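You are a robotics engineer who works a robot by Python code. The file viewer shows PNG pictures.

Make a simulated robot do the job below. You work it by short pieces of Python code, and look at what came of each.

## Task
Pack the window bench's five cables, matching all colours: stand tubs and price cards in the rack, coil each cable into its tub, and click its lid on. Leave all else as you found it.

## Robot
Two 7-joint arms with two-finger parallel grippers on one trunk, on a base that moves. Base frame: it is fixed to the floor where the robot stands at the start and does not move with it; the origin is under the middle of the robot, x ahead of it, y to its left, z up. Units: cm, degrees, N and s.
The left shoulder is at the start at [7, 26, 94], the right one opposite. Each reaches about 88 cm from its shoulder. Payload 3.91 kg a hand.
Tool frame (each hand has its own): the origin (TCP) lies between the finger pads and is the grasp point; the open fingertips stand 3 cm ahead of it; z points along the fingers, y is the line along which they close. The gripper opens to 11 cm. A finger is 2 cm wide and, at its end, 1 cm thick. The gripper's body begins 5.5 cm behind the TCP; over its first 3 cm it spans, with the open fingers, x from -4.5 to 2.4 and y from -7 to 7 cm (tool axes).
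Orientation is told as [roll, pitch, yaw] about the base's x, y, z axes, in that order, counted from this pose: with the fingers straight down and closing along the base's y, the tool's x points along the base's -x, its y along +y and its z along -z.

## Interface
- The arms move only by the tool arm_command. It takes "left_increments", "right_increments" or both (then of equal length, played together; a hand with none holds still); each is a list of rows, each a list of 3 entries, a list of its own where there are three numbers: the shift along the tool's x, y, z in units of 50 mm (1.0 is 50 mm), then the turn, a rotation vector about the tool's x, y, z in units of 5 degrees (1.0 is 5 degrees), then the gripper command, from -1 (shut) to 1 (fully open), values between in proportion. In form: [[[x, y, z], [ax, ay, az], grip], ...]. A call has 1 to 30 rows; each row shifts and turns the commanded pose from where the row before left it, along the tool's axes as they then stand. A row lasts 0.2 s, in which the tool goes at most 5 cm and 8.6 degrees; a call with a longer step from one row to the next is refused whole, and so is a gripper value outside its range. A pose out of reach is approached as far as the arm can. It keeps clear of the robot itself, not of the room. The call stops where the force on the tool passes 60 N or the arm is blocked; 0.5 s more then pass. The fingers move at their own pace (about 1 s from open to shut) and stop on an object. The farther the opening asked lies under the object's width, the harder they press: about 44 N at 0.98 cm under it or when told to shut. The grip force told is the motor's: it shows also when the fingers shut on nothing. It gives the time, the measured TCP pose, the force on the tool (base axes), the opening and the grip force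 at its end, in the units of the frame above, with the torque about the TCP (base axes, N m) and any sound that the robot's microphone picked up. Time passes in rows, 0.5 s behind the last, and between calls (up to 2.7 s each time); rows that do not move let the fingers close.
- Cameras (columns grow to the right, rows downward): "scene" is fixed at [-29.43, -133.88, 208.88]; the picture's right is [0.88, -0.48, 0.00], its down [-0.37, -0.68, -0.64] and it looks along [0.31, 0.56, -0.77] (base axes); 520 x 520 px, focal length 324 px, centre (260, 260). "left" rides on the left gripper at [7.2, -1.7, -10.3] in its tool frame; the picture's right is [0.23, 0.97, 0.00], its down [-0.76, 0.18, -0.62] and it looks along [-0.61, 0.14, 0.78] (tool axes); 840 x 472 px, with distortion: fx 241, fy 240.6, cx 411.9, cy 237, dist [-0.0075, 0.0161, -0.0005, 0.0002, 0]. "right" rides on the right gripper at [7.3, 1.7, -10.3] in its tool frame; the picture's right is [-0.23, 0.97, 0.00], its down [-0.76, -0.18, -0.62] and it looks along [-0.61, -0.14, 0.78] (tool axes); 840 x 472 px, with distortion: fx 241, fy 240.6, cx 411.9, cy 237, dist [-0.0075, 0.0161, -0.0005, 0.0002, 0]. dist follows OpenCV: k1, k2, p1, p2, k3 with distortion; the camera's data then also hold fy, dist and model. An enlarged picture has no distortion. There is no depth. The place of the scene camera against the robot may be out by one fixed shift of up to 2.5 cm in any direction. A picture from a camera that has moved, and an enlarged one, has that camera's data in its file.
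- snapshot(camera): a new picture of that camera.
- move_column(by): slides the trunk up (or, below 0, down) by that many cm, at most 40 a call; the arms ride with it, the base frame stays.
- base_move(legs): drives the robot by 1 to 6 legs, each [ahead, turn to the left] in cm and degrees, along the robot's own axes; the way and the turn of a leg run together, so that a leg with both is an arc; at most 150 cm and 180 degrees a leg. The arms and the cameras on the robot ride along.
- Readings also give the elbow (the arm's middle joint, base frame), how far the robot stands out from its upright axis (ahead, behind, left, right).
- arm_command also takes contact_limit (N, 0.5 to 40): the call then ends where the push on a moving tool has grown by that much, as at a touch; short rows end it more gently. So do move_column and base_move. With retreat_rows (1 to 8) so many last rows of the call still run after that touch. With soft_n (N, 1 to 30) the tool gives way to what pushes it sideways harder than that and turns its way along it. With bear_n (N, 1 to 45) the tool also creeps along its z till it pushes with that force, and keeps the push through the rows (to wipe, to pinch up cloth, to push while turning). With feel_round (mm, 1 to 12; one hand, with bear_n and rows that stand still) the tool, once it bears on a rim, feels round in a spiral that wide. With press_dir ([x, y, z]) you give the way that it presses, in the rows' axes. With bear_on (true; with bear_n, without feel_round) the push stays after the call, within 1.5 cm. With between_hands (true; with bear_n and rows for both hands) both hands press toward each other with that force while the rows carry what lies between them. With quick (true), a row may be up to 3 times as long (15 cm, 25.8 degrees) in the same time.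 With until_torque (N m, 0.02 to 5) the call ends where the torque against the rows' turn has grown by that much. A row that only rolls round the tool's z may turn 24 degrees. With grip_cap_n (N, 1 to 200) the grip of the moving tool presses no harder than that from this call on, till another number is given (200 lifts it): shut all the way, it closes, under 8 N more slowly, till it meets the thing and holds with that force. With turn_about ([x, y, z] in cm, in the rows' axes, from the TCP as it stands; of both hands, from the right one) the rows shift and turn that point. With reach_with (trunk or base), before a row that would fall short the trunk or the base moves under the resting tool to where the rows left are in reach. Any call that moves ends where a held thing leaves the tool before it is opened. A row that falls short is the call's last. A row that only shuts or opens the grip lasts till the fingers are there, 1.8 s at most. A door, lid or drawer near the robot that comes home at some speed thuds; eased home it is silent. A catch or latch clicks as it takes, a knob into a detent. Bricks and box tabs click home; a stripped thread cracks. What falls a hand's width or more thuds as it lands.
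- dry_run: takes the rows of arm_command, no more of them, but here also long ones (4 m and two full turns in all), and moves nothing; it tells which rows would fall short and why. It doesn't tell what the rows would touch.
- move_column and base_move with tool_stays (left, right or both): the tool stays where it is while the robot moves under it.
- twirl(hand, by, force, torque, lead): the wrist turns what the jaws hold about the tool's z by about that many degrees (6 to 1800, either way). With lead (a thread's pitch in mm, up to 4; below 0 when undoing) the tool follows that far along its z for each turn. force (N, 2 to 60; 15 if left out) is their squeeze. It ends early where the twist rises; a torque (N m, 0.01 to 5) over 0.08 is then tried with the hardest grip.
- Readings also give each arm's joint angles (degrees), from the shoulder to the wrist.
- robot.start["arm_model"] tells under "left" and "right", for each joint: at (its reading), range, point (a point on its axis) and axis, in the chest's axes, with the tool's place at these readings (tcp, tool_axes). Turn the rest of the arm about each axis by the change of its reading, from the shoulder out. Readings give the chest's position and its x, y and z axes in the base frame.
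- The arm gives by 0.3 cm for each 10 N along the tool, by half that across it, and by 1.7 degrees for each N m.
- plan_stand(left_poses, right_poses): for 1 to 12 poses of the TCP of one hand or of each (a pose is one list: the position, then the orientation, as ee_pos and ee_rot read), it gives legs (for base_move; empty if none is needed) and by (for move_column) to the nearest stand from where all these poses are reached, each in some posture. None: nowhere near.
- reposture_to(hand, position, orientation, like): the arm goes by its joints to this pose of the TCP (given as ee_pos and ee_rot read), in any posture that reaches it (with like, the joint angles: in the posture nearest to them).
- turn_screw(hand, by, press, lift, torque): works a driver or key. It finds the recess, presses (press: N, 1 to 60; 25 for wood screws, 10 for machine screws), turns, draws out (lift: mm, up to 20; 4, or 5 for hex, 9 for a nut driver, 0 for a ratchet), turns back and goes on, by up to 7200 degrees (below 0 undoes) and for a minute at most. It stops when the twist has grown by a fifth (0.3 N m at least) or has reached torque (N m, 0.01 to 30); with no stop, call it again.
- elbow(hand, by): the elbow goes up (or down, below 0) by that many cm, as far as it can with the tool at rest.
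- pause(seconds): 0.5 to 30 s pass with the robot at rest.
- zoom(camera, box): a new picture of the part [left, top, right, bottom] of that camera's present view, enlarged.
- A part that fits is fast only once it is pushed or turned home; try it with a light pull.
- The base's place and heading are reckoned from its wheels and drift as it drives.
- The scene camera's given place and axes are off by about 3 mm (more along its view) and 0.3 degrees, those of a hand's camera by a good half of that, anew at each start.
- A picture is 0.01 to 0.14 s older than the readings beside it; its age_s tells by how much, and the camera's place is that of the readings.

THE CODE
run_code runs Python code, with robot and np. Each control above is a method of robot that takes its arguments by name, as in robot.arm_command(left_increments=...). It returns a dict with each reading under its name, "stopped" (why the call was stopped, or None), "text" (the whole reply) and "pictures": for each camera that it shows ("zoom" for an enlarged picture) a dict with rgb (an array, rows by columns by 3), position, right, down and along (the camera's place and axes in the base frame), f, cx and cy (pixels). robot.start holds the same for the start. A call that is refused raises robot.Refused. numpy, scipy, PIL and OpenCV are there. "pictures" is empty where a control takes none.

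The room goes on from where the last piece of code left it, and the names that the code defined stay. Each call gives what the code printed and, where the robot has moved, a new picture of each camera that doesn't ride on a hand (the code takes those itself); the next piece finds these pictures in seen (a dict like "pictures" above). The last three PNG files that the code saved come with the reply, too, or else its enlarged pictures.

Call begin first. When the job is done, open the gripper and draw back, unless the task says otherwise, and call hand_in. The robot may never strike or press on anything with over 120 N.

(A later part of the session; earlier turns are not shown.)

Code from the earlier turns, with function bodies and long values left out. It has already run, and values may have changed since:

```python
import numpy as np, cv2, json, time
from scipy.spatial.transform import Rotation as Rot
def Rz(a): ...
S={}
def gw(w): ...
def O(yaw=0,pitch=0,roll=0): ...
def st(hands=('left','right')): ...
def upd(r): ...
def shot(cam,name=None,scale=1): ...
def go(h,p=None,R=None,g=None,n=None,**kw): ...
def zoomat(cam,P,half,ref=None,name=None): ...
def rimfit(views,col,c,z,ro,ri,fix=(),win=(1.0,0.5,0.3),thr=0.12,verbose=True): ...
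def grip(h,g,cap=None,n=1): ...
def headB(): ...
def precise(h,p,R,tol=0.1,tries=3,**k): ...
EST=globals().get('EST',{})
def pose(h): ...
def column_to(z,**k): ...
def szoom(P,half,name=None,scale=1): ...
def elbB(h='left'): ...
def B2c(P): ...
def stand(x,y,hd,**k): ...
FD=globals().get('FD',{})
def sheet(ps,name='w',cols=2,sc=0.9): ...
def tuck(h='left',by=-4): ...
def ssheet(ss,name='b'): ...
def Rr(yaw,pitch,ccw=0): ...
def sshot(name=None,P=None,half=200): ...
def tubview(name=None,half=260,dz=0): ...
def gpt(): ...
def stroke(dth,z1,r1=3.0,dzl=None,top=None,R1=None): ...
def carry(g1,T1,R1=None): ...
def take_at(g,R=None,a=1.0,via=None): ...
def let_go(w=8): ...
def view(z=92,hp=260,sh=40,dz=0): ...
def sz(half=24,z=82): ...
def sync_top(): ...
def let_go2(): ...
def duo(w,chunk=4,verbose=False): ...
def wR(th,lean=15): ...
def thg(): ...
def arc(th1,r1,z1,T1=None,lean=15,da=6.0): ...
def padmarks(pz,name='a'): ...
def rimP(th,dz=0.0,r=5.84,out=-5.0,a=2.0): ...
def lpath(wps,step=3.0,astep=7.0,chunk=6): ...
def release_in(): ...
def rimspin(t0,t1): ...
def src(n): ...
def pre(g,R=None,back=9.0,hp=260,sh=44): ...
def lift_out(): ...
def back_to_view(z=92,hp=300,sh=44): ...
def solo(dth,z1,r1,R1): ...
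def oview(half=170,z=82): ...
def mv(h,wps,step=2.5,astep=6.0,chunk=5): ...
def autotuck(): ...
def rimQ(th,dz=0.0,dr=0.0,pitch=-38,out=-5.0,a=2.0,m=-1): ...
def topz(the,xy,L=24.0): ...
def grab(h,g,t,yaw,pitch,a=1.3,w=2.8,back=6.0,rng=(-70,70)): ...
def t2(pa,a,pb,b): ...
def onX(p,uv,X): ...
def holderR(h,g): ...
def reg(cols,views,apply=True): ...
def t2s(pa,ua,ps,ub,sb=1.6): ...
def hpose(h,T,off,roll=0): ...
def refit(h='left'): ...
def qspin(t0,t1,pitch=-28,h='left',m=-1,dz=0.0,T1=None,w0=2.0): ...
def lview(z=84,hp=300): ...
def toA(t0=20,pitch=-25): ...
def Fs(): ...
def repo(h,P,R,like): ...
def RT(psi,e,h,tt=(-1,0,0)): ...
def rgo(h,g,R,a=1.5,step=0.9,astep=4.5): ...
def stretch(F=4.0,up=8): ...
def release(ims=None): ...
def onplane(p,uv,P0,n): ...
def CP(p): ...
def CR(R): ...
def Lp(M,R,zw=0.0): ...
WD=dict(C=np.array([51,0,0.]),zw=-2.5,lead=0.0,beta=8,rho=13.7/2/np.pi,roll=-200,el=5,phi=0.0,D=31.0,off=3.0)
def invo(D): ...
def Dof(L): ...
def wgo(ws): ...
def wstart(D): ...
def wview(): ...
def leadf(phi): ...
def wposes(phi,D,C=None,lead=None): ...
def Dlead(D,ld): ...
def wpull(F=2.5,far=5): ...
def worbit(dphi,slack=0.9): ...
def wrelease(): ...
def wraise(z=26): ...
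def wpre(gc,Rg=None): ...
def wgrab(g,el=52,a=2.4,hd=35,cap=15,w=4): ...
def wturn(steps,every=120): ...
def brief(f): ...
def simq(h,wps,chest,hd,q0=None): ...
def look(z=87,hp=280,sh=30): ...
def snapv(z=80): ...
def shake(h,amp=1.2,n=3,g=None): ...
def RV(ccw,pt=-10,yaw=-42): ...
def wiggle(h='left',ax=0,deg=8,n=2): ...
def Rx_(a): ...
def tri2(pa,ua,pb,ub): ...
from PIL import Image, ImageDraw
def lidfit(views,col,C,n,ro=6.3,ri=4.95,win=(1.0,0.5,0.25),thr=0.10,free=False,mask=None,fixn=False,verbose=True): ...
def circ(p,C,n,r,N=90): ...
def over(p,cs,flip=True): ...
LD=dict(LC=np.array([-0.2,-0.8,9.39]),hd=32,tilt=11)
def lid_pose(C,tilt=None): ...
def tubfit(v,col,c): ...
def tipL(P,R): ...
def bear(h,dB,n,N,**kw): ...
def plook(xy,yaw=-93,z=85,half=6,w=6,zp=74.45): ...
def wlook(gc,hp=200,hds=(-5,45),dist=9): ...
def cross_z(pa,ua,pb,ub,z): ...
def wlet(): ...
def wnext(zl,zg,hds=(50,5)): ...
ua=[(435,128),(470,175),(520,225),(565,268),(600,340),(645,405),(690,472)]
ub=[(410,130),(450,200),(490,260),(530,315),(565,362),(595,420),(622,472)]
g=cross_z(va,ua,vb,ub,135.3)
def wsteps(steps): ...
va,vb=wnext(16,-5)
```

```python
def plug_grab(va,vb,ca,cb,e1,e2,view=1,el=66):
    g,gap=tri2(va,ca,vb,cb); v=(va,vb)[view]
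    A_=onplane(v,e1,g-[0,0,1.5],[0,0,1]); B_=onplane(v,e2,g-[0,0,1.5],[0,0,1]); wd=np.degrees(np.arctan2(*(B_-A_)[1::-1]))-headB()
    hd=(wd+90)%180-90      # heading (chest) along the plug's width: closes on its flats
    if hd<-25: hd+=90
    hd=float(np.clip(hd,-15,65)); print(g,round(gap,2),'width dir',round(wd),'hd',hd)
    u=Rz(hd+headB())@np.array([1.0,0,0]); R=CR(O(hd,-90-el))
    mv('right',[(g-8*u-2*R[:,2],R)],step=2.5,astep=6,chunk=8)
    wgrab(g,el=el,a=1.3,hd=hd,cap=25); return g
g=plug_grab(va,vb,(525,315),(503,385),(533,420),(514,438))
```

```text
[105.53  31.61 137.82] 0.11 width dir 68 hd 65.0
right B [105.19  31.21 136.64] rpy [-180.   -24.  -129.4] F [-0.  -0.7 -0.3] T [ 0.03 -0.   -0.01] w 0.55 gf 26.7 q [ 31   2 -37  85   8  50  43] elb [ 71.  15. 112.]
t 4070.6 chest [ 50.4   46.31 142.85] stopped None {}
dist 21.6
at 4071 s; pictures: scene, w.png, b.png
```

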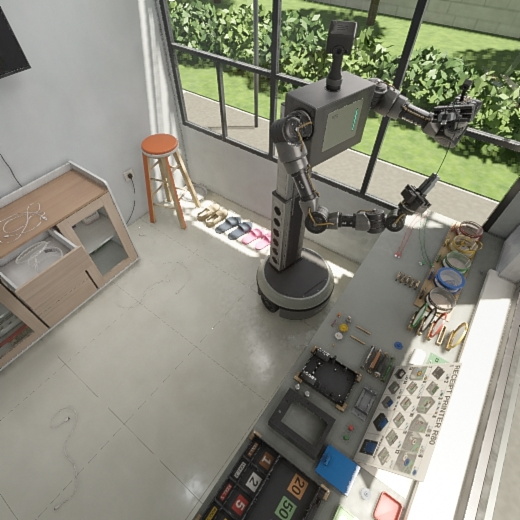

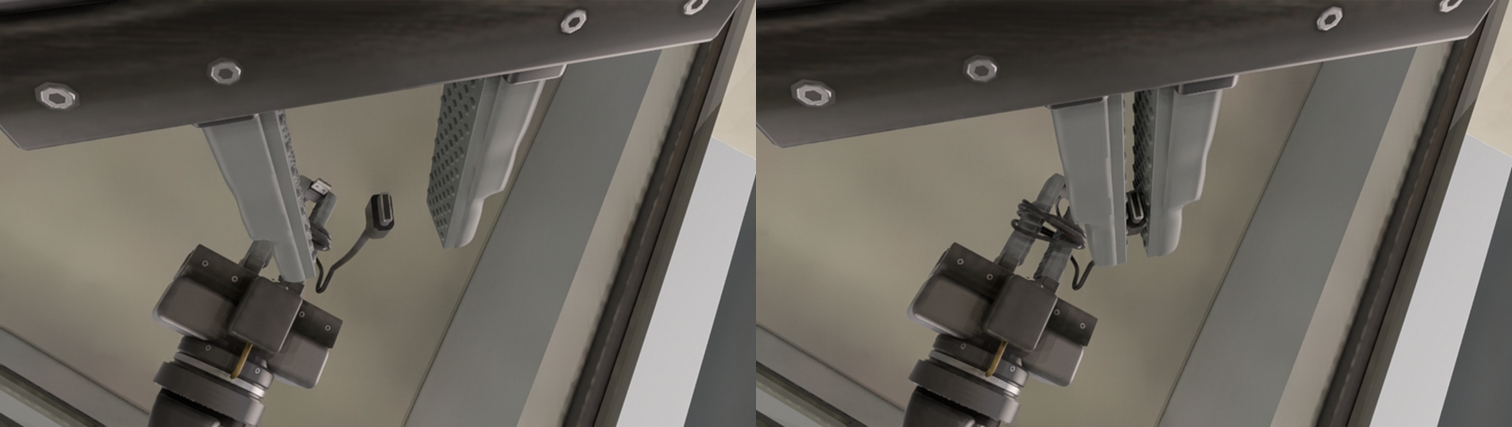

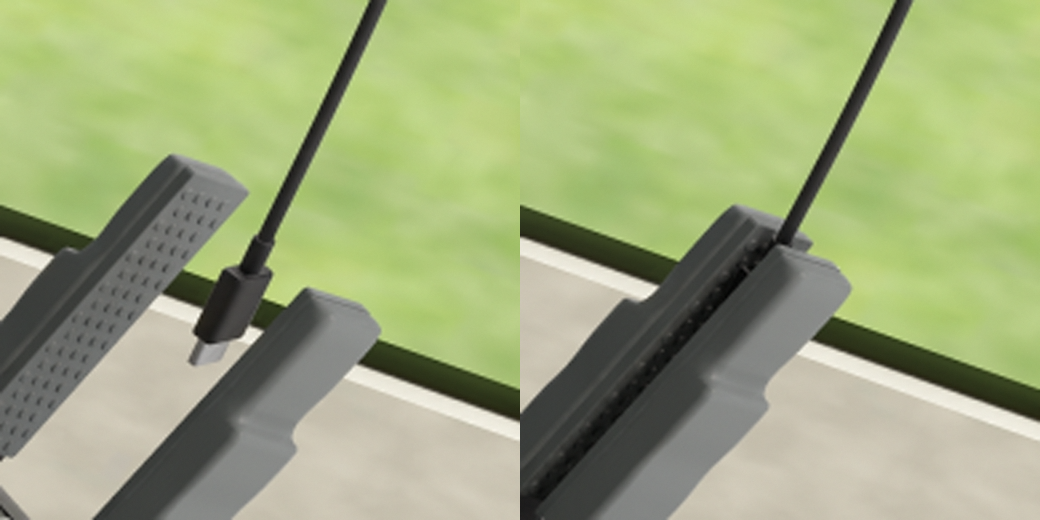

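```python
WD.update(phi=1440,lead=-0.5,over=3.5,zw=-1.9)
wstart(19); ok=wpull()
def wfinish(lmin=2.2):
    while True:
        L=invo(WD['D']); dphi=min(60,np.degrees((L-lmin)/WD['rho']))
        if dphi<12: break
        worbit(dphi)
        if not wpull(): return False
    return True
if ok: ok=wfinish()
s,a=wview(); print(WD['phi']%360)
if ok: wlet()
upd(robot.pause(seconds=1)); s2,a2=wview(); ssheet([s,s2]); sheet([a,a2,zoomat('right',pose('left')[0],200)])
```

```text
phi 1440  D 19.00 -> 20.41  len 16.73  F 1.2  0.55 1.36
phi 1500  D 16.93 -> 17.70  len 14.05  F 1.8  0.55 1.36
phi 1560  D 14.21 -> 14.92  len 11.29  F 2.2  0.5 1.36
phi 1620  D 11.40 -> 11.97  len 8.40  F 2.6  0.5 1.36
phi 1680  D 8.42 -> 9.88  len 6.36  F 2.8  0.5 1.36
phi 1740  D 6.25 -> 7.75  len 4.31  F 2.2  0.5 1.36
phi 1789  D 4.44 -> 5.43  len 2.16  F 3.3  0.5 1.36
349.7215532307923
at 4101 s; pictures: scene, b.png, w.png
```

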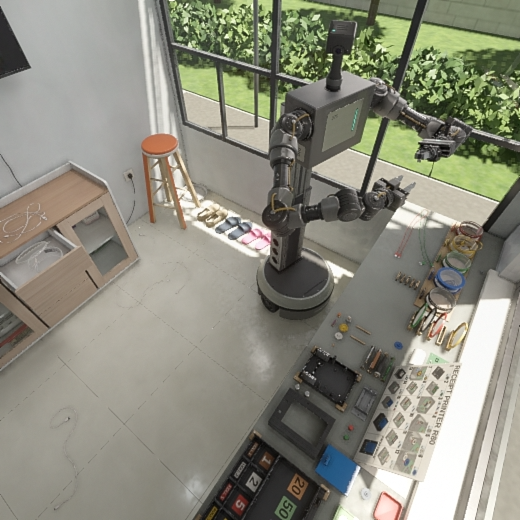

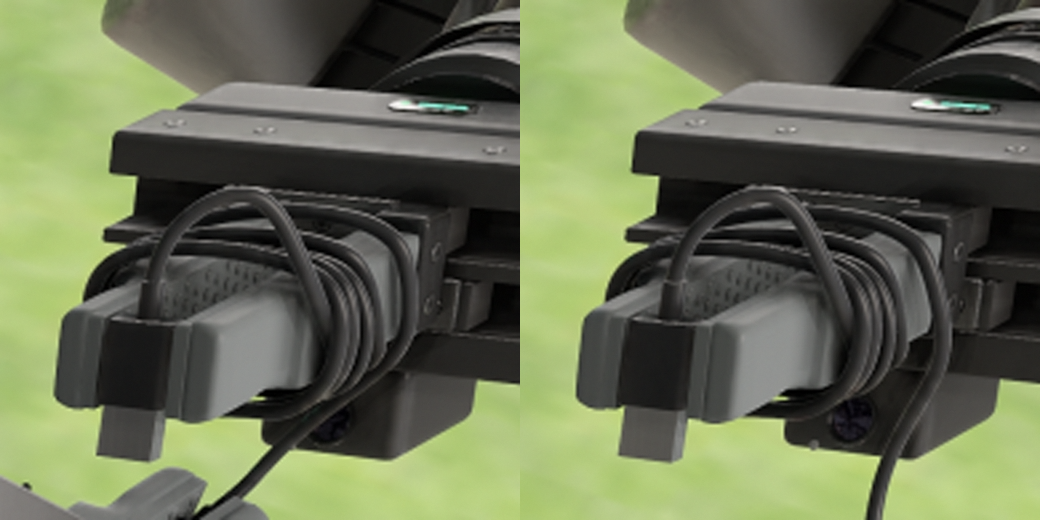

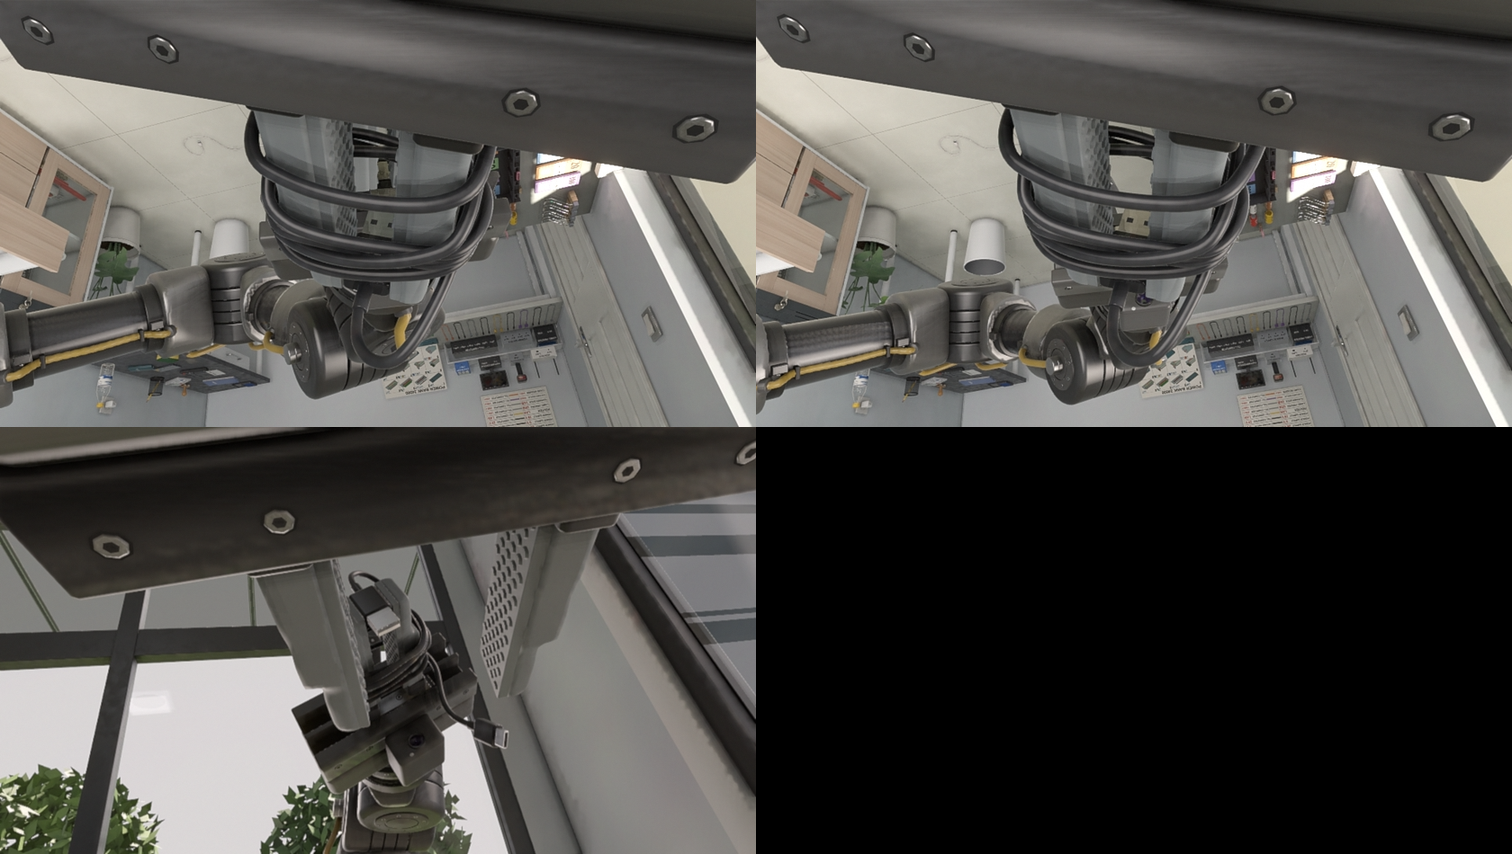

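```python
def carry():
    mv('right',[(CP([52,-16,-18]),CR(O(58,-85))),(CP([48,-20,-28]),CR(O(40,-52)),gw(8))],step=3,astep=7,chunk=8)
    mv('left',[(CP([52,0,-12]),CR(Rr(-55,-98,-190))),(CP([52,0,-26]),CR(Rr(-42,-95,-180)))],step=2,astep=4,chunk=6)
    column_to(134); print('elbow chest',B2c(elbB()))
carry()
if B2c(elbB())[1]>41: tuck('left',-3)
stand(75,44.5,-10)
mv('right',[([119,21,98],O(42,-48),gw(8))],step=2.5,astep=6,chunk=8)
p=shot('right'); z=zoomat('right',[132,38,80],300,p,name='a')
M=reg(['black'],[p,z],apply=False)
st(); s1=szoom([130,36,90],40,'b',1.6)
```

```text
elbow chest [ 18.79  35.91 -34.51]
[[0.0, 11.79949510913679], [24.435475795127463, 0.0], [0.0, -7.228980519744445]]
base B [74.7  44.86] heading -10.1 stopped None stands out [55.4, 28.4, 43.6, 63.7]
black {'x': 131.57, 'y': 34.1, 'z': 80.0, 'ro': 6.02, 'ri': 5.74} n [50 59] med 0.072
left B [125.89  36.06 107.88] rpy [-179.5   85.   -51.3] F [0.7 0.3 0.4] T [-0.    0.01 -0.01] w 1.36 gf 23.7 q [  16   19  -49  113    7  -16 -158] elb [ 99.  78. 100.]
right B [118.98  20.98  97.97] rpy [  0.1 -48.1  41.9] F [-0.7 -0.4  1.4] T [-0.03 -0.01  0.01] w 8.03 gf 0.0 q [ 35  49 -56 121 -41 -30  70] elb [ 89. -11. 113.]
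t 4116.0 chest [ 74.9   45.04 134.06] stopped None {}
at 4116 s; pictures: scene, a.png, b.png
```

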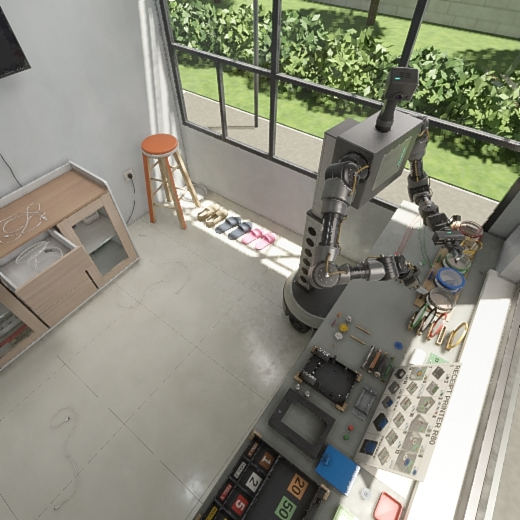

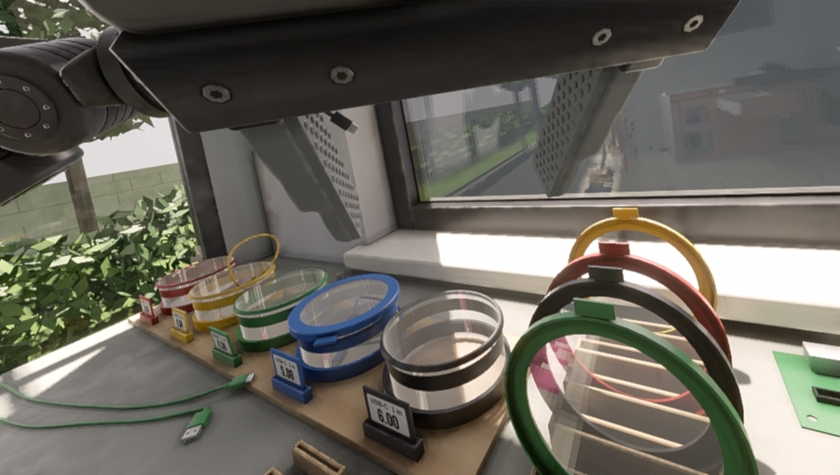

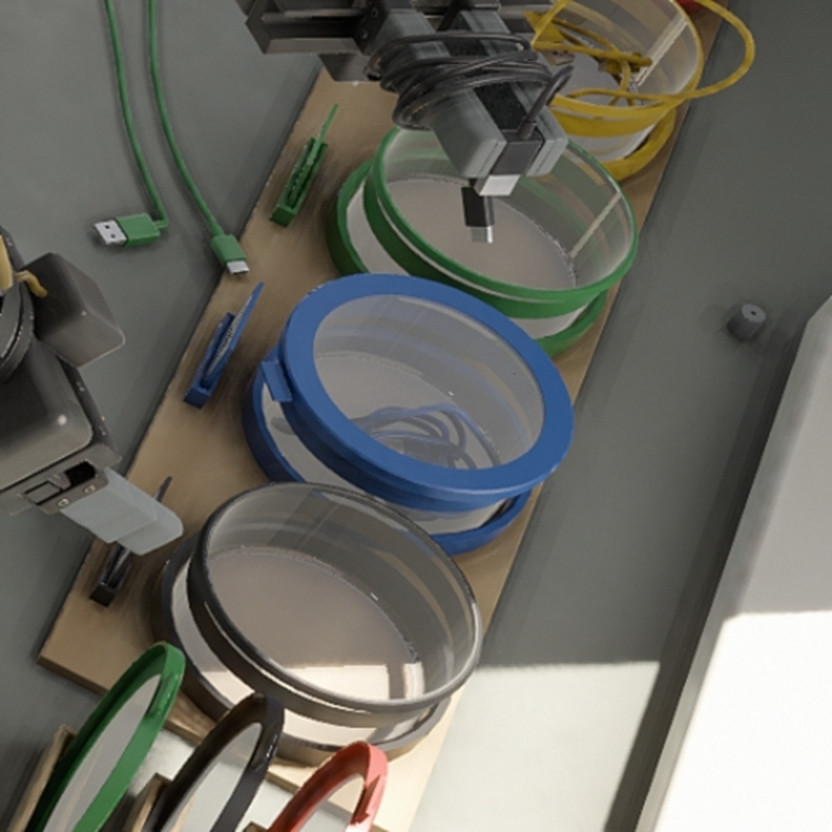

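```python
C,n,ro,ri=lidfit([z],'blue',[132,49,80.5],[0,0,1],win=(0.9,0.5,0.25),ri=5.05,fixn=True)
cc=np.array(M[0],float); FD['c']=cc
z2=zoomat('right',np.r_[cc,79],130)
par=rimfit([z2],'black',cc,80.0,6.02,5.74,fix=('z','ro','ri')); cc=np.array([par['x'],par['y']]); FD['c']=cc
YW=-42+headB()
def RV(ccw,pt=-10,yaw=None): return O(YW if yaw is None else yaw,pt)@Rz(-ccw)
uy=np.array([np.cos(np.radians(YW)),np.sin(np.radians(YW)),0]); c3=np.r_[cc,0]
mv('left',[(c3+[0,0,98]+1*uy,RV(-180,-90)),(c3+[0,0,91]+1*uy,RV(-180,-75))],step=1.5,astep=4,chunk=8)
a=zoomat('right',np.r_[cc,84],170)
sheet([over(z2,[(np.r_[cc,80],[0,0,1],6.02,'lime')]),a],sc=1.0); s1=szoom(np.r_[cc,84],24,'b',1.3)
```

```text
blue C [131.77  48.19  80.63] n [0. 0. 1.] tilt 0.0 ro 6.30 ri 5.05 N [120] med 0.043
black {'x': 131.66, 'y': 34.19, 'z': 80.0, 'ro': 6.02, 'ri': 5.74} n [65] med 0.042
at 4121 s; pictures: scene, w.png, b.png
```

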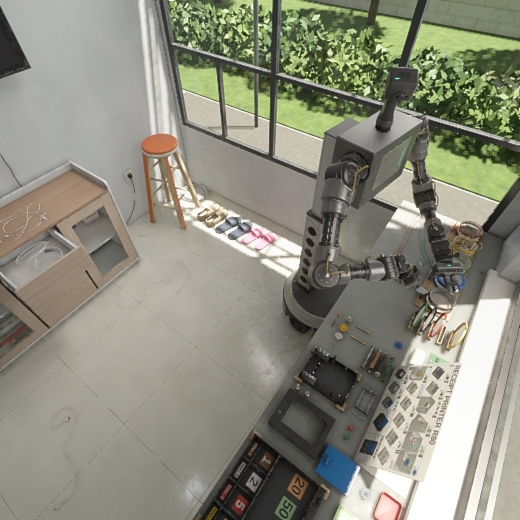

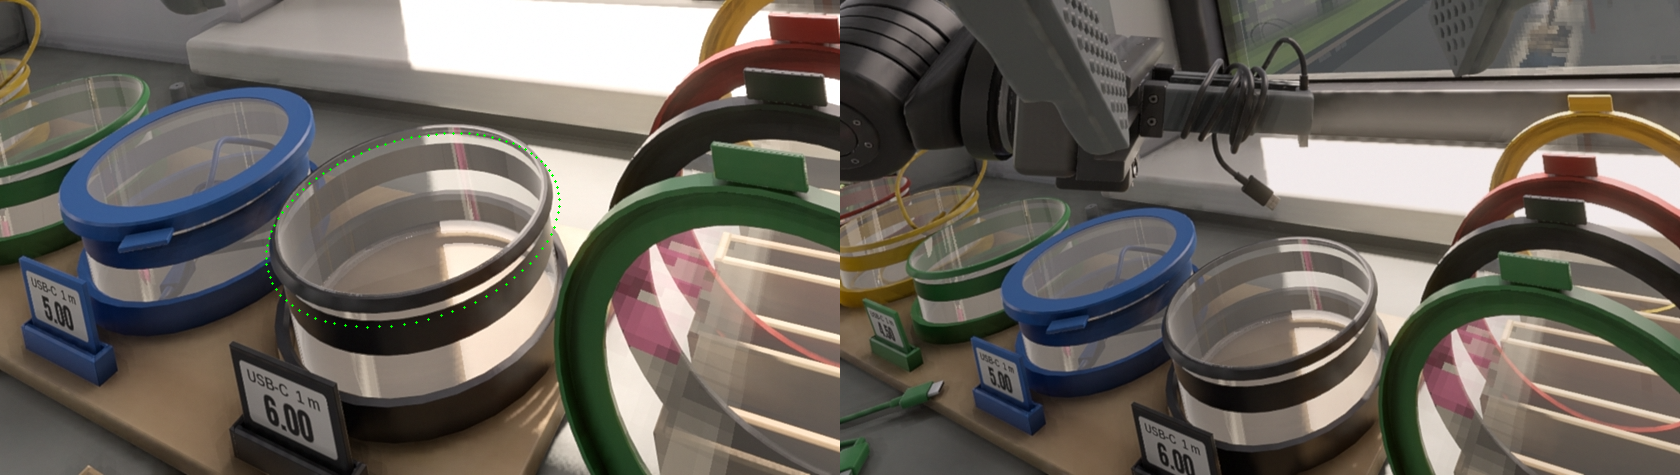

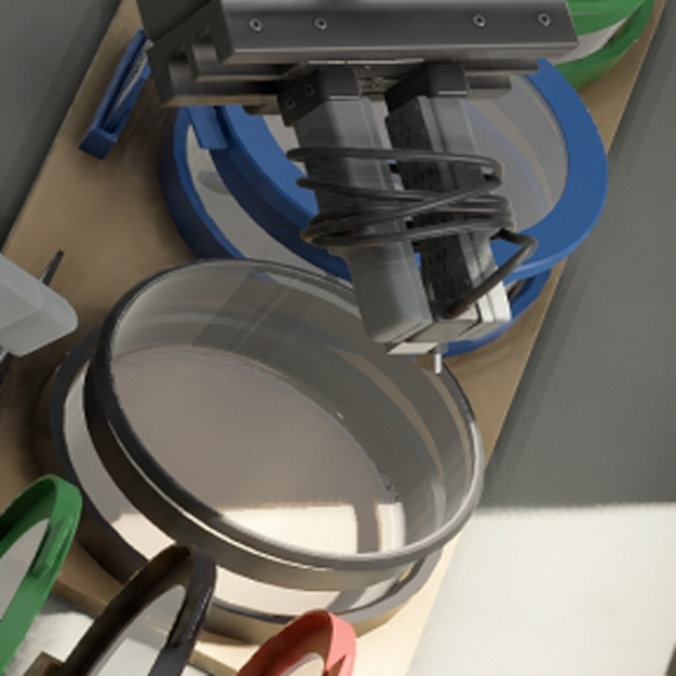

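```python
cc=np.array([132.1,34.6]); FD['c']=cc; c3=np.r_[cc,0]
ims=[];ss=[]
def snapv(z=80):
    ims.append(zoomat('right',np.r_[cc,z+1],130)); ss.append(szoom(np.r_[cc,z],20))
mv('left',[(c3+[0,0,87]+1.2*uy,RV(-180,-50))],step=1.0,astep=3,chunk=10); snapv(82)
mv('left',[(c3+[0,0,85]+1.0*uy,RV(-180,-18))],step=1.0,astep=3,chunk=10); snapv()
vl=zoomat('left',np.r_[cc,80],200)
par=rimfit([vl],'black',cc,80.0,6.02,5.74,fix=('z','ro','ri'))
ims.append(over(vl,[([par['x'],par['y'],80],[0,0,1],6.02,'lime')]))
sheet(ims); ssheet(ss); st('left')
```

```text
black {'x': 132.94, 'y': 35.06, 'z': 80.0, 'ro': 6.02, 'ri': 5.74} n [64] med 0.037
left B [132.69  33.77  85.  ] rpy [  0.   18.  127.9] F [0.3 0.2 0.1] T [-0.02  0.01  0.01] w 1.36 gf 24.2 q [  44   -3  -42   55  -57  -58 -126] elb [112.  61. 108.]
t 4127.7 chest [ 74.73  44.83 134.16] stopped None {}
at 4128 s; pictures: scene, w.png, b.png
```

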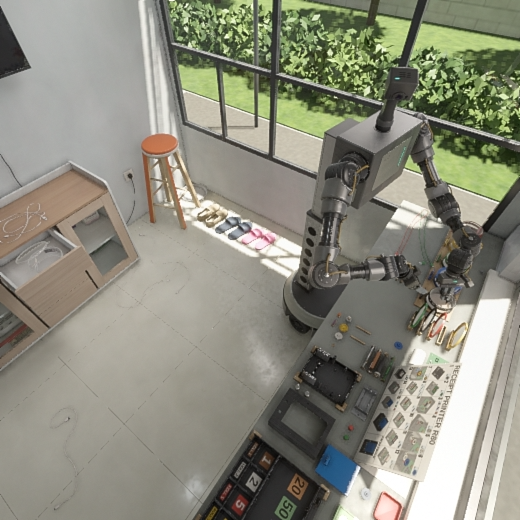

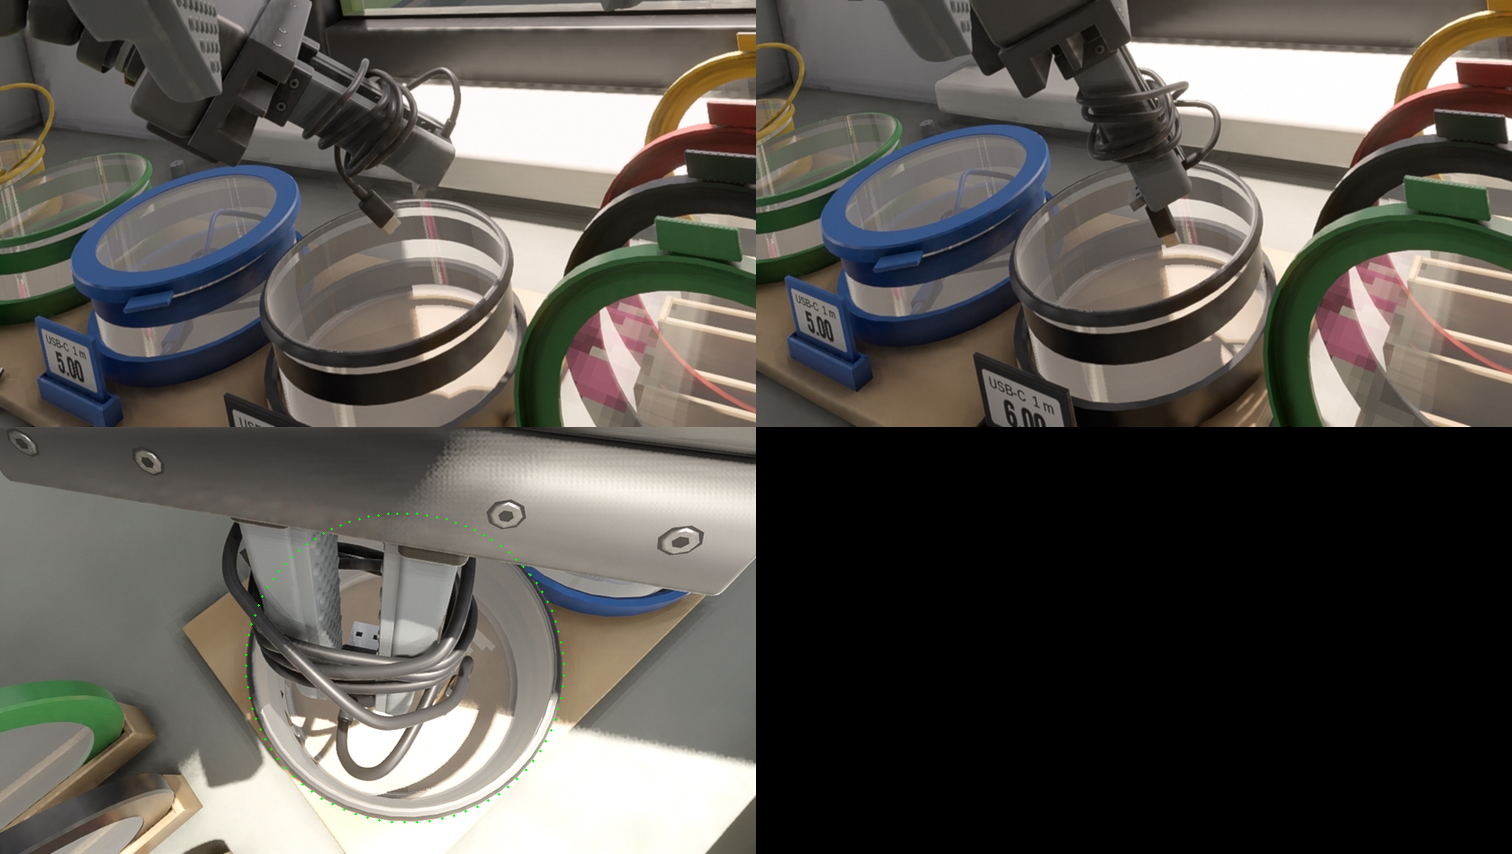

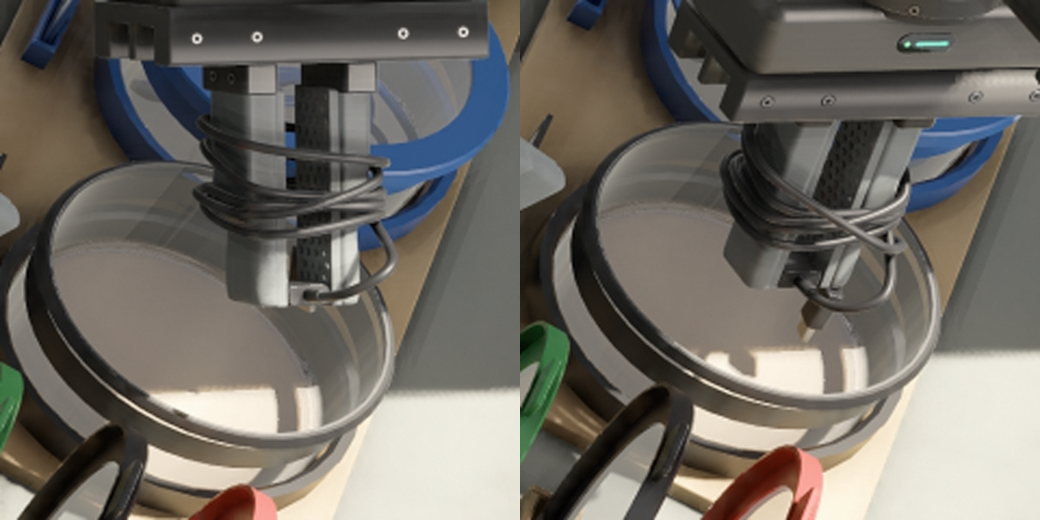

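```python
cc=np.array([132.75,35.0]); FD['c']=cc; c3=np.r_[cc,0]
ims=[];ss=[]
mv('left',[(c3+[0,0,83.5],RV(-180,-12))],step=0.7,astep=3,chunk=10)
grip('left',gw(2.2),n=3); print(S['left_gripper_width']); snapv()
ims.append(zoomat('left',np.r_[cc,80],200))
sheet(ims); ssheet(ss); st('left')
```

```text
1.62
left B [132.8   35.01  83.54] rpy [ -0.1  12.  128. ] F [ 0.8 -0.2 -0.1] T [-0.01  0.02 -0.02] w 1.62 gf 0.0 q [  46   -5  -42   45  -58  -58 -128] elb [113.  60. 110.]
t 4135.2 chest [ 74.76  44.94 134.14] stopped None {}
at 4135 s; pictures: scene, w.png, b.png
```

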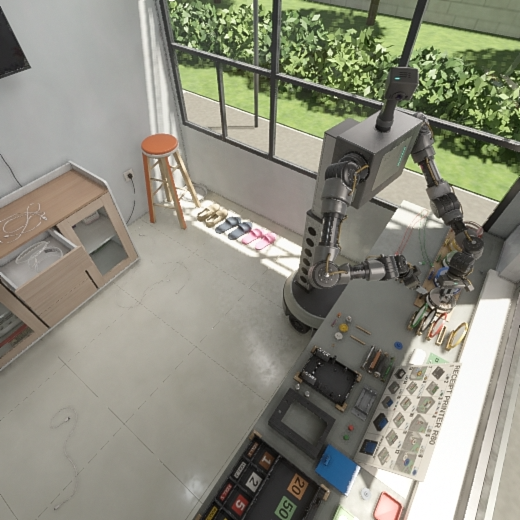

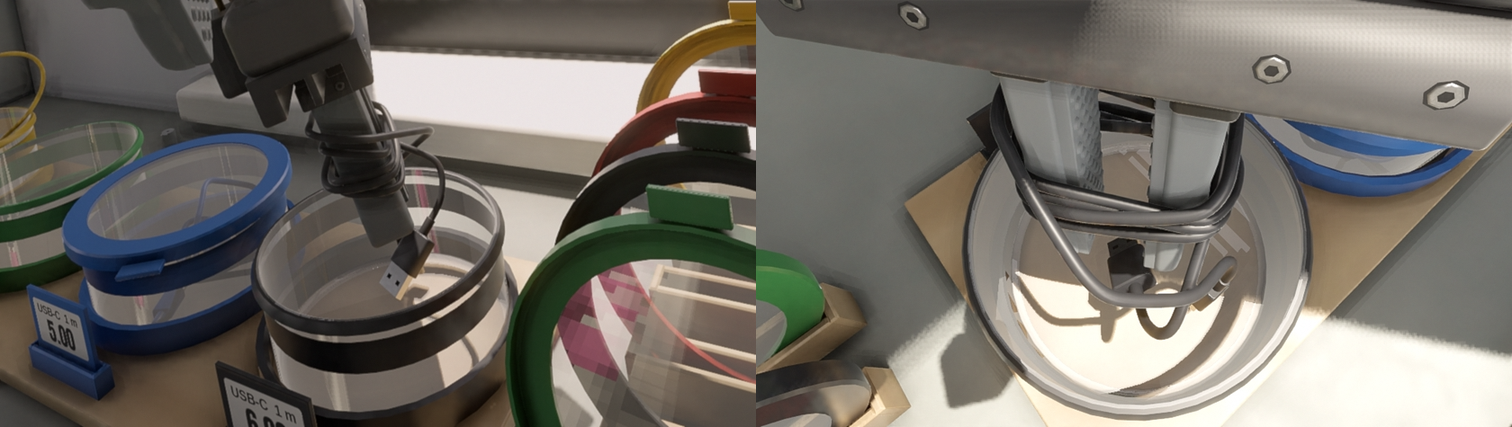

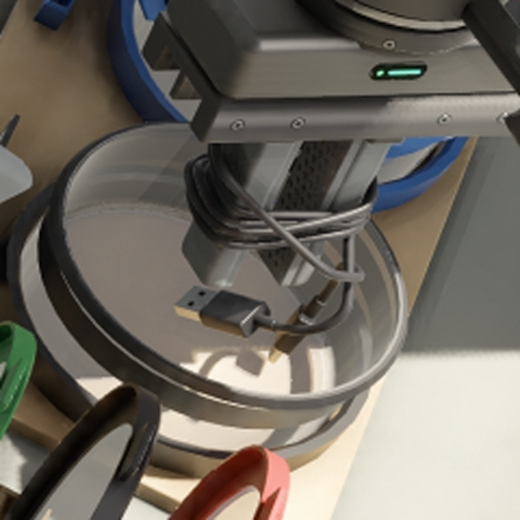

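```python
ims=[];ss=[]
mv('left',[(c3+[0,0,82]-0.6*uy,RV(-180,-10))],step=0.7,astep=3,chunk=10)
grip('left',gw(0.8),n=2); grip('left',-1,n=3); print(S['left_gripper_width']); snapv()
if S['left_gripper_width']<0.1:
    column_to(136,tool_stays='right'); wiggle(ax=0,deg=6,n=1); snapv()
    column_to(138.5,tool_stays='right'); snapv()
ims.append(zoomat('left',np.r_[cc,80],200))
sheet(ims); ssheet(ss); st('left')
```

```text
0.0
left B [132.4   35.4   86.48] rpy [  0.4  10.3 127.8] F [-0.1  1.1  0.4] T [ 0.   -0.01  0.  ] w 0.0 gf 0.0 q [  46   -6  -41   42  -56  -57 -131] elb [113.  59. 114.]
t 4142.9 chest [ 74.8   44.81 138.55] stopped None {}
at 4143 s; pictures: scene, w.png, b.png
```

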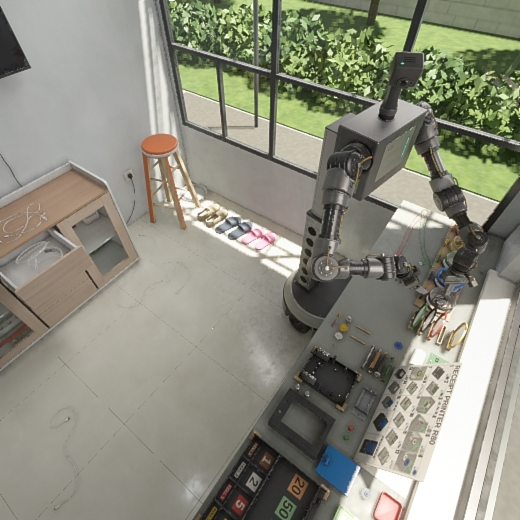

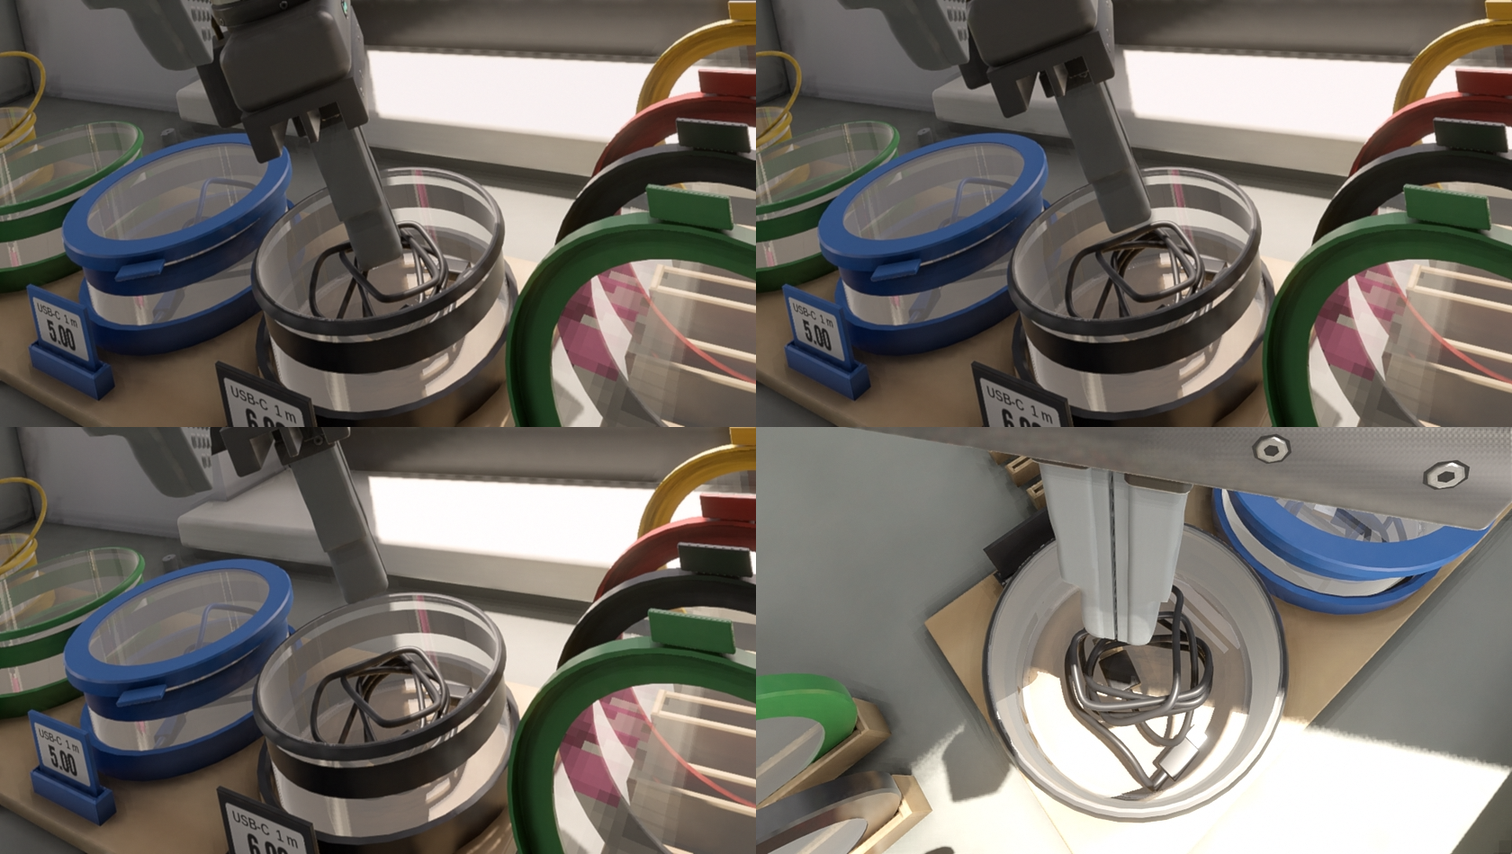

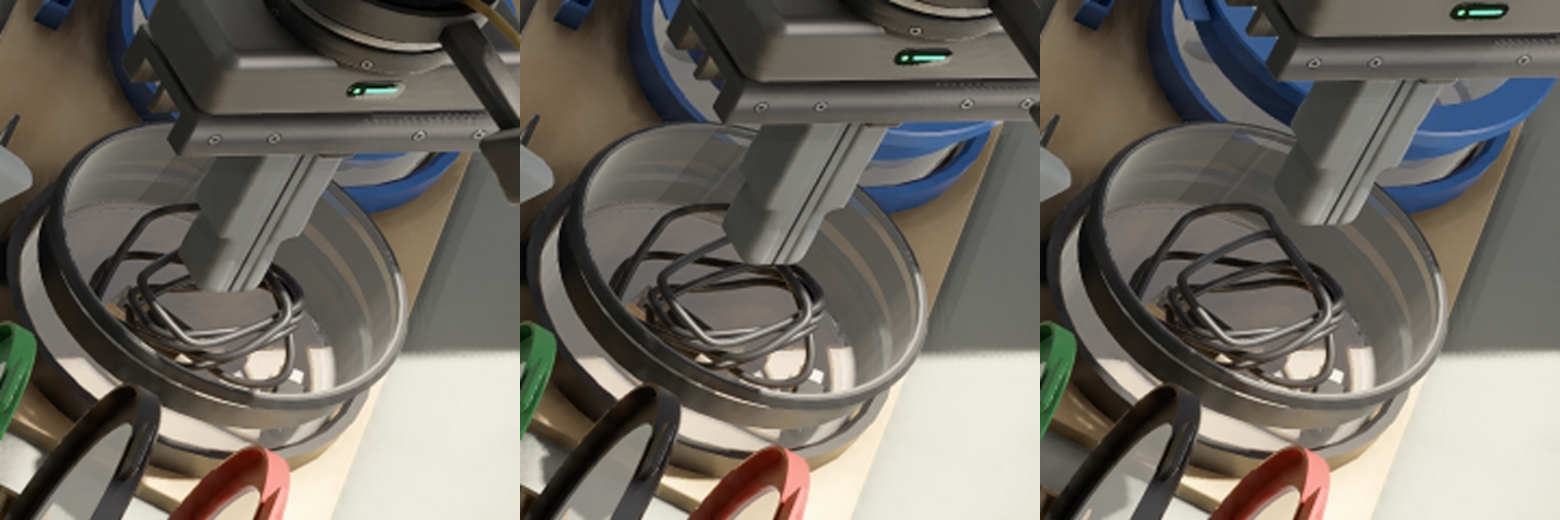

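```python
column_to(142,tool_stays='right')
mv('left',[([131,38,99],RV(-180,-30))],step=2.5,astep=6)
repo('left',np.r_[cc+[-5.5,8.2],101],O(-45,-30),[31,16,-32,99,-83,-54,78])
grip('left',gw(8))
def tab_look(x,y):
    mv('right',[([x,y,100],O(90,0),gw(3.0)),([x,y,92.5],O(90,0))],step=2.5,astep=7,chunk=8)
    v=zoomat('right',[x,y,87.5],70); sheet([v],sc=1.0); return v
mv('right',[([124,20,102],O(60,-20),gw(4))],step=2.5,astep=7,chunk=8)
vt=tab_look(131.4,18.8); st()
```

```text
left B [127.29  43.15 100.97] rpy [  0.1 -29.9 -45.2] F [-0.6 -0.3 -0.5] T [ 0.01  0.02 -0.02] w 0.0 gf 0.1 q [ 43  20 -55 101 -74 -53 100] elb [113.  76. 117.]
t 4149.7 chest [ 74.72  44.99 142.19] stopped None {}
left B [127.29  43.18 101.  ] rpy [  0.1 -29.9 -45.2] F [0.  1.  0.7] T [0.   0.02 0.02] w 7.97 gf 0.1 q [ 43  20 -55 100 -74 -53 100] elb [113.  75. 117.]
right B [131.48  18.85  92.47] rpy [-0.   0.1 90. ] F [0.4 0.3 0.7] T [-0.01  0.02 -0.02] w 3.03 gf 0.0 q [ 69   7 -99  43 -67  -6  26] elb [111.  11. 129.]
t 4155.4 chest [ 74.75  45.06 142.25] stopped None {}
at 4155 s; pictures: scene, w.png
```

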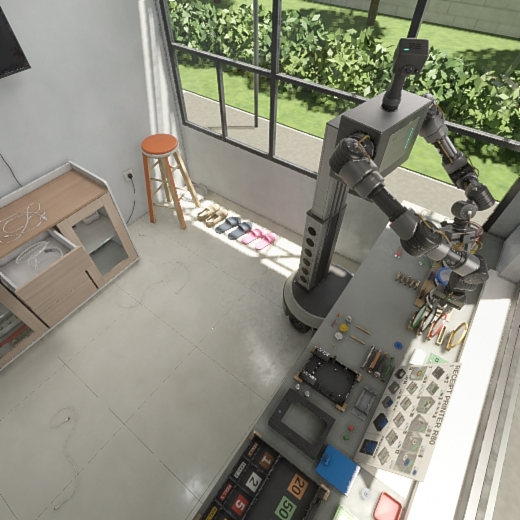

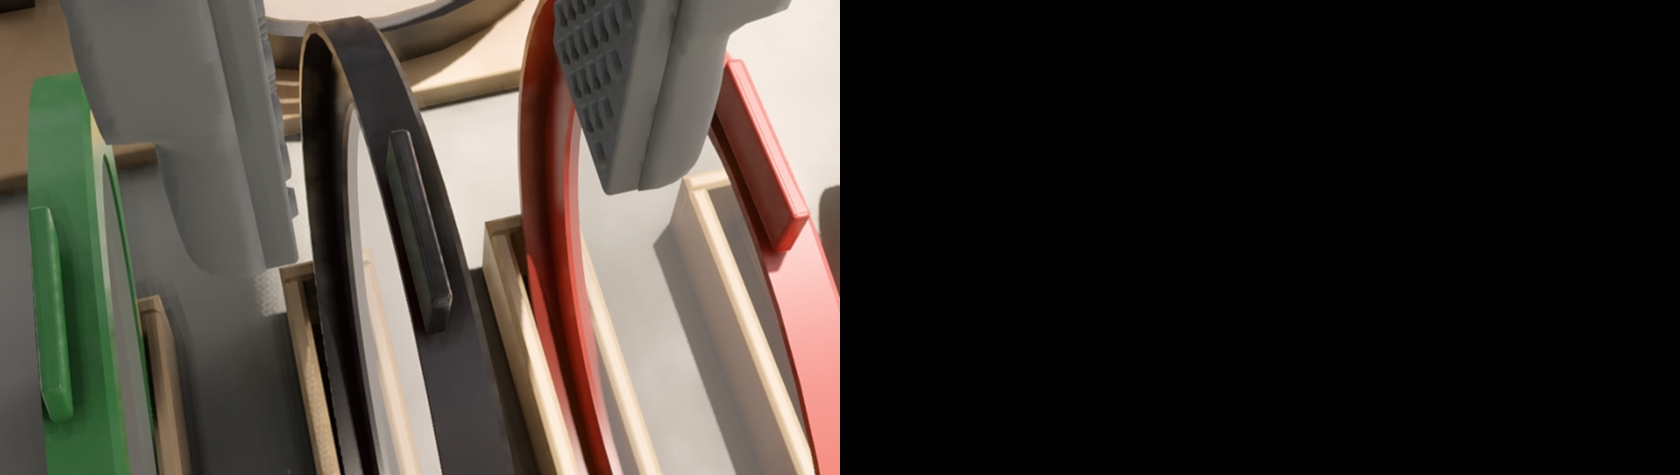

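```python
def tab_pick(v,e1,e2,lean=2.5):
    A_=onplane(v,e1,[0,0,87.58],[0,0,1]); B_=onplane(v,e2,[0,0,87.58],[0,0,1]); T=(A_+B_)/2; print('tab',A_,B_,np.linalg.norm(A_-B_).round(2))
    R=Rot.from_euler('y',lean,degrees=True).as_matrix()@O(90,0); z=R[:,2]
    grip('right',gw(1.0),n=1)
    precise('right',T-3.4*z,R,tol=0.05)
    r=go('right',T-1.9*z+[0.02,0,0],R,step=0.12,contact_limit=1.5,quiet=True,check=False); EST.pop('right',None)
    p0=pose('right')[0]; dep=3-(T-p0)@z; print('depth',round(dep,2),bool(r['stopped']))
    if dep<0.45: raise Exception('landed on the tab')
    go('right',p0-0.08*z,R,quiet=True)
    grip('right',-1,cap=200,n=3); st('right')
    if not 0.05<S['right_gripper_width']<0.3: raise Exception('grip width')
    p0=pose('right')[0]; go('right',p0+[0,0,3],R,step=0.4,quiet=True)
    mv('right',[(p0+[0,0,16],R)],step=2,astep=6,chunk=8)
def lid_over(cc,hd=32,z=86):
    LD['hd']=hd; d=np.array([np.cos(np.radians(hd)),np.sin(np.radians(hd)),0]); LD['d']=d
    mv('right',[lid_pose(np.r_[cc,z]+0.45*d)],step=2,astep=6,chunk=8)
def lid_meas(col,ct,show=True):
    pR,RR=pose('right'); C0=pR+RR@LD['LC']
    vl=zoomat('left',np.r_[ct,(C0[2]+80)/2],150)
    C,n,ro,ri=lidfit([vl],col,C0,-RR[:,1],ri=5.05,win=(0.6,0.3,0.2))
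    print('  in tool',(RR.T@(C-pR)).round(2),(RR.T@n).round(3),'rel',C[:2]-ct)
    if show: sheet([over(vl,[(C,n,ro,'yellow'),(C,n,ri,'red'),(np.r_[ct,80],[0,0,1],6.02,'lime')]),zoomat('right',np.r_[ct,81],130)],sc=1.0)
    return C,n
vl=zoomat('left',np.r_[cc,80],130)
par=rimfit([vl],'black',cc,80.0,6.02,5.74,fix=('z','ro','ri')); ct=np.array([par['x'],par['y']])
Image.fromarray(over(vl,[(np.r_[ct,80],[0,0,1],6.02,'lime')])['rgb'][::-1,::-1]).save('a.png')
tab_pick(vt,(400,131),(441,298))
mv('right',[([124,19,107],Rr(10,-25,90)),([120,22,103],Rr(25,-60,90))],step=2,astep=6,chunk=8)
LD['LC']=np.array([-0.3,-0.85,9.35])
lid_over(ct,32,92); lid_over(ct,32,83.3)
C,n=lid_meas('black',ct); st('right')
```

```text
black {'x': 132.69, 'y': 35.34, 'z': 80.0, 'ro': 6.02, 'ri': 5.74} n [89] med 0.032
tab [131.52  20.1   87.58] [131.52  17.95  87.58] 2.15
depth 0.68 True
right B [131.63  18.99  90.01] rpy [ 2.7  0.1 89.7] F [ 0.3 -0.5  0.9] T [0.01 0.02 0.  ] w 0.43 gf 43.5 q [  68   -1 -106   25  -66    5   20] elb [112.  16. 127.]
t 4161.8 chest [ 74.78  44.99 142.12] stopped None {}
Traceback (most recent call last):
  File "code496", line 27, in <module>
    tab_pick(vt,(400,131),(441,298))
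    ~~~~~~~~^^^^^^^^^^^^^^^^^^^^^^^^
  File "code496", line 11, in tab_pick
    if not 0.05<S['right_gripper_width']<0.3: raise Exception('grip width')
                                              ^^^^^^^^^^^^^^^^^^^^^^^^^^^^^
Exception: grip width
at 4162 s; pictures: scene, a.png
```

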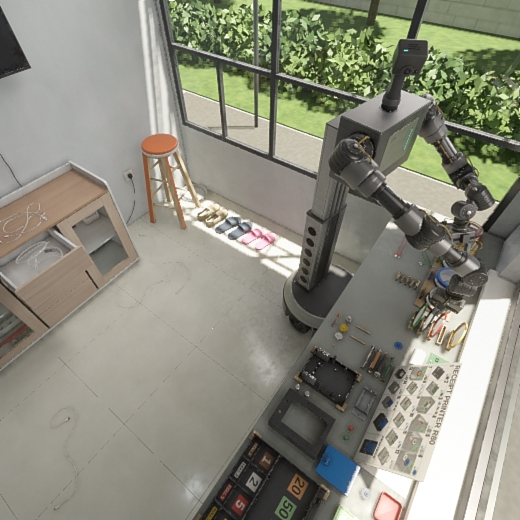

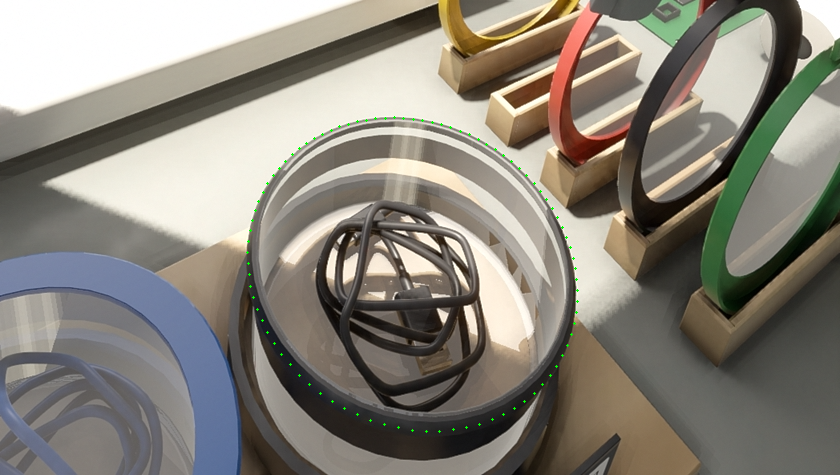

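```python
upd(robot.pause(seconds=1)); st('right')
a=zoomat('right',[131.5,19,87.2],50); s=szoom([131.5,19,85],18); b=zoomat('left',[131.5,19,86],70)
sheet([a,b],sc=1.0); ssheet([s])
```

```text
right B [131.63  18.99  90.01] rpy [ 2.7  0.1 89.7] F [-0.2  0.1 -0.3] T [-0.02  0.01  0.  ] w 0.43 gf 44.1 q [  68   -1 -106   25  -66    5   20] elb [112.  16. 127.]
t 4162.8 chest [ 74.78  44.98 142.12] stopped None {}
at 4163 s; pictures: scene, w.png, b.png
```

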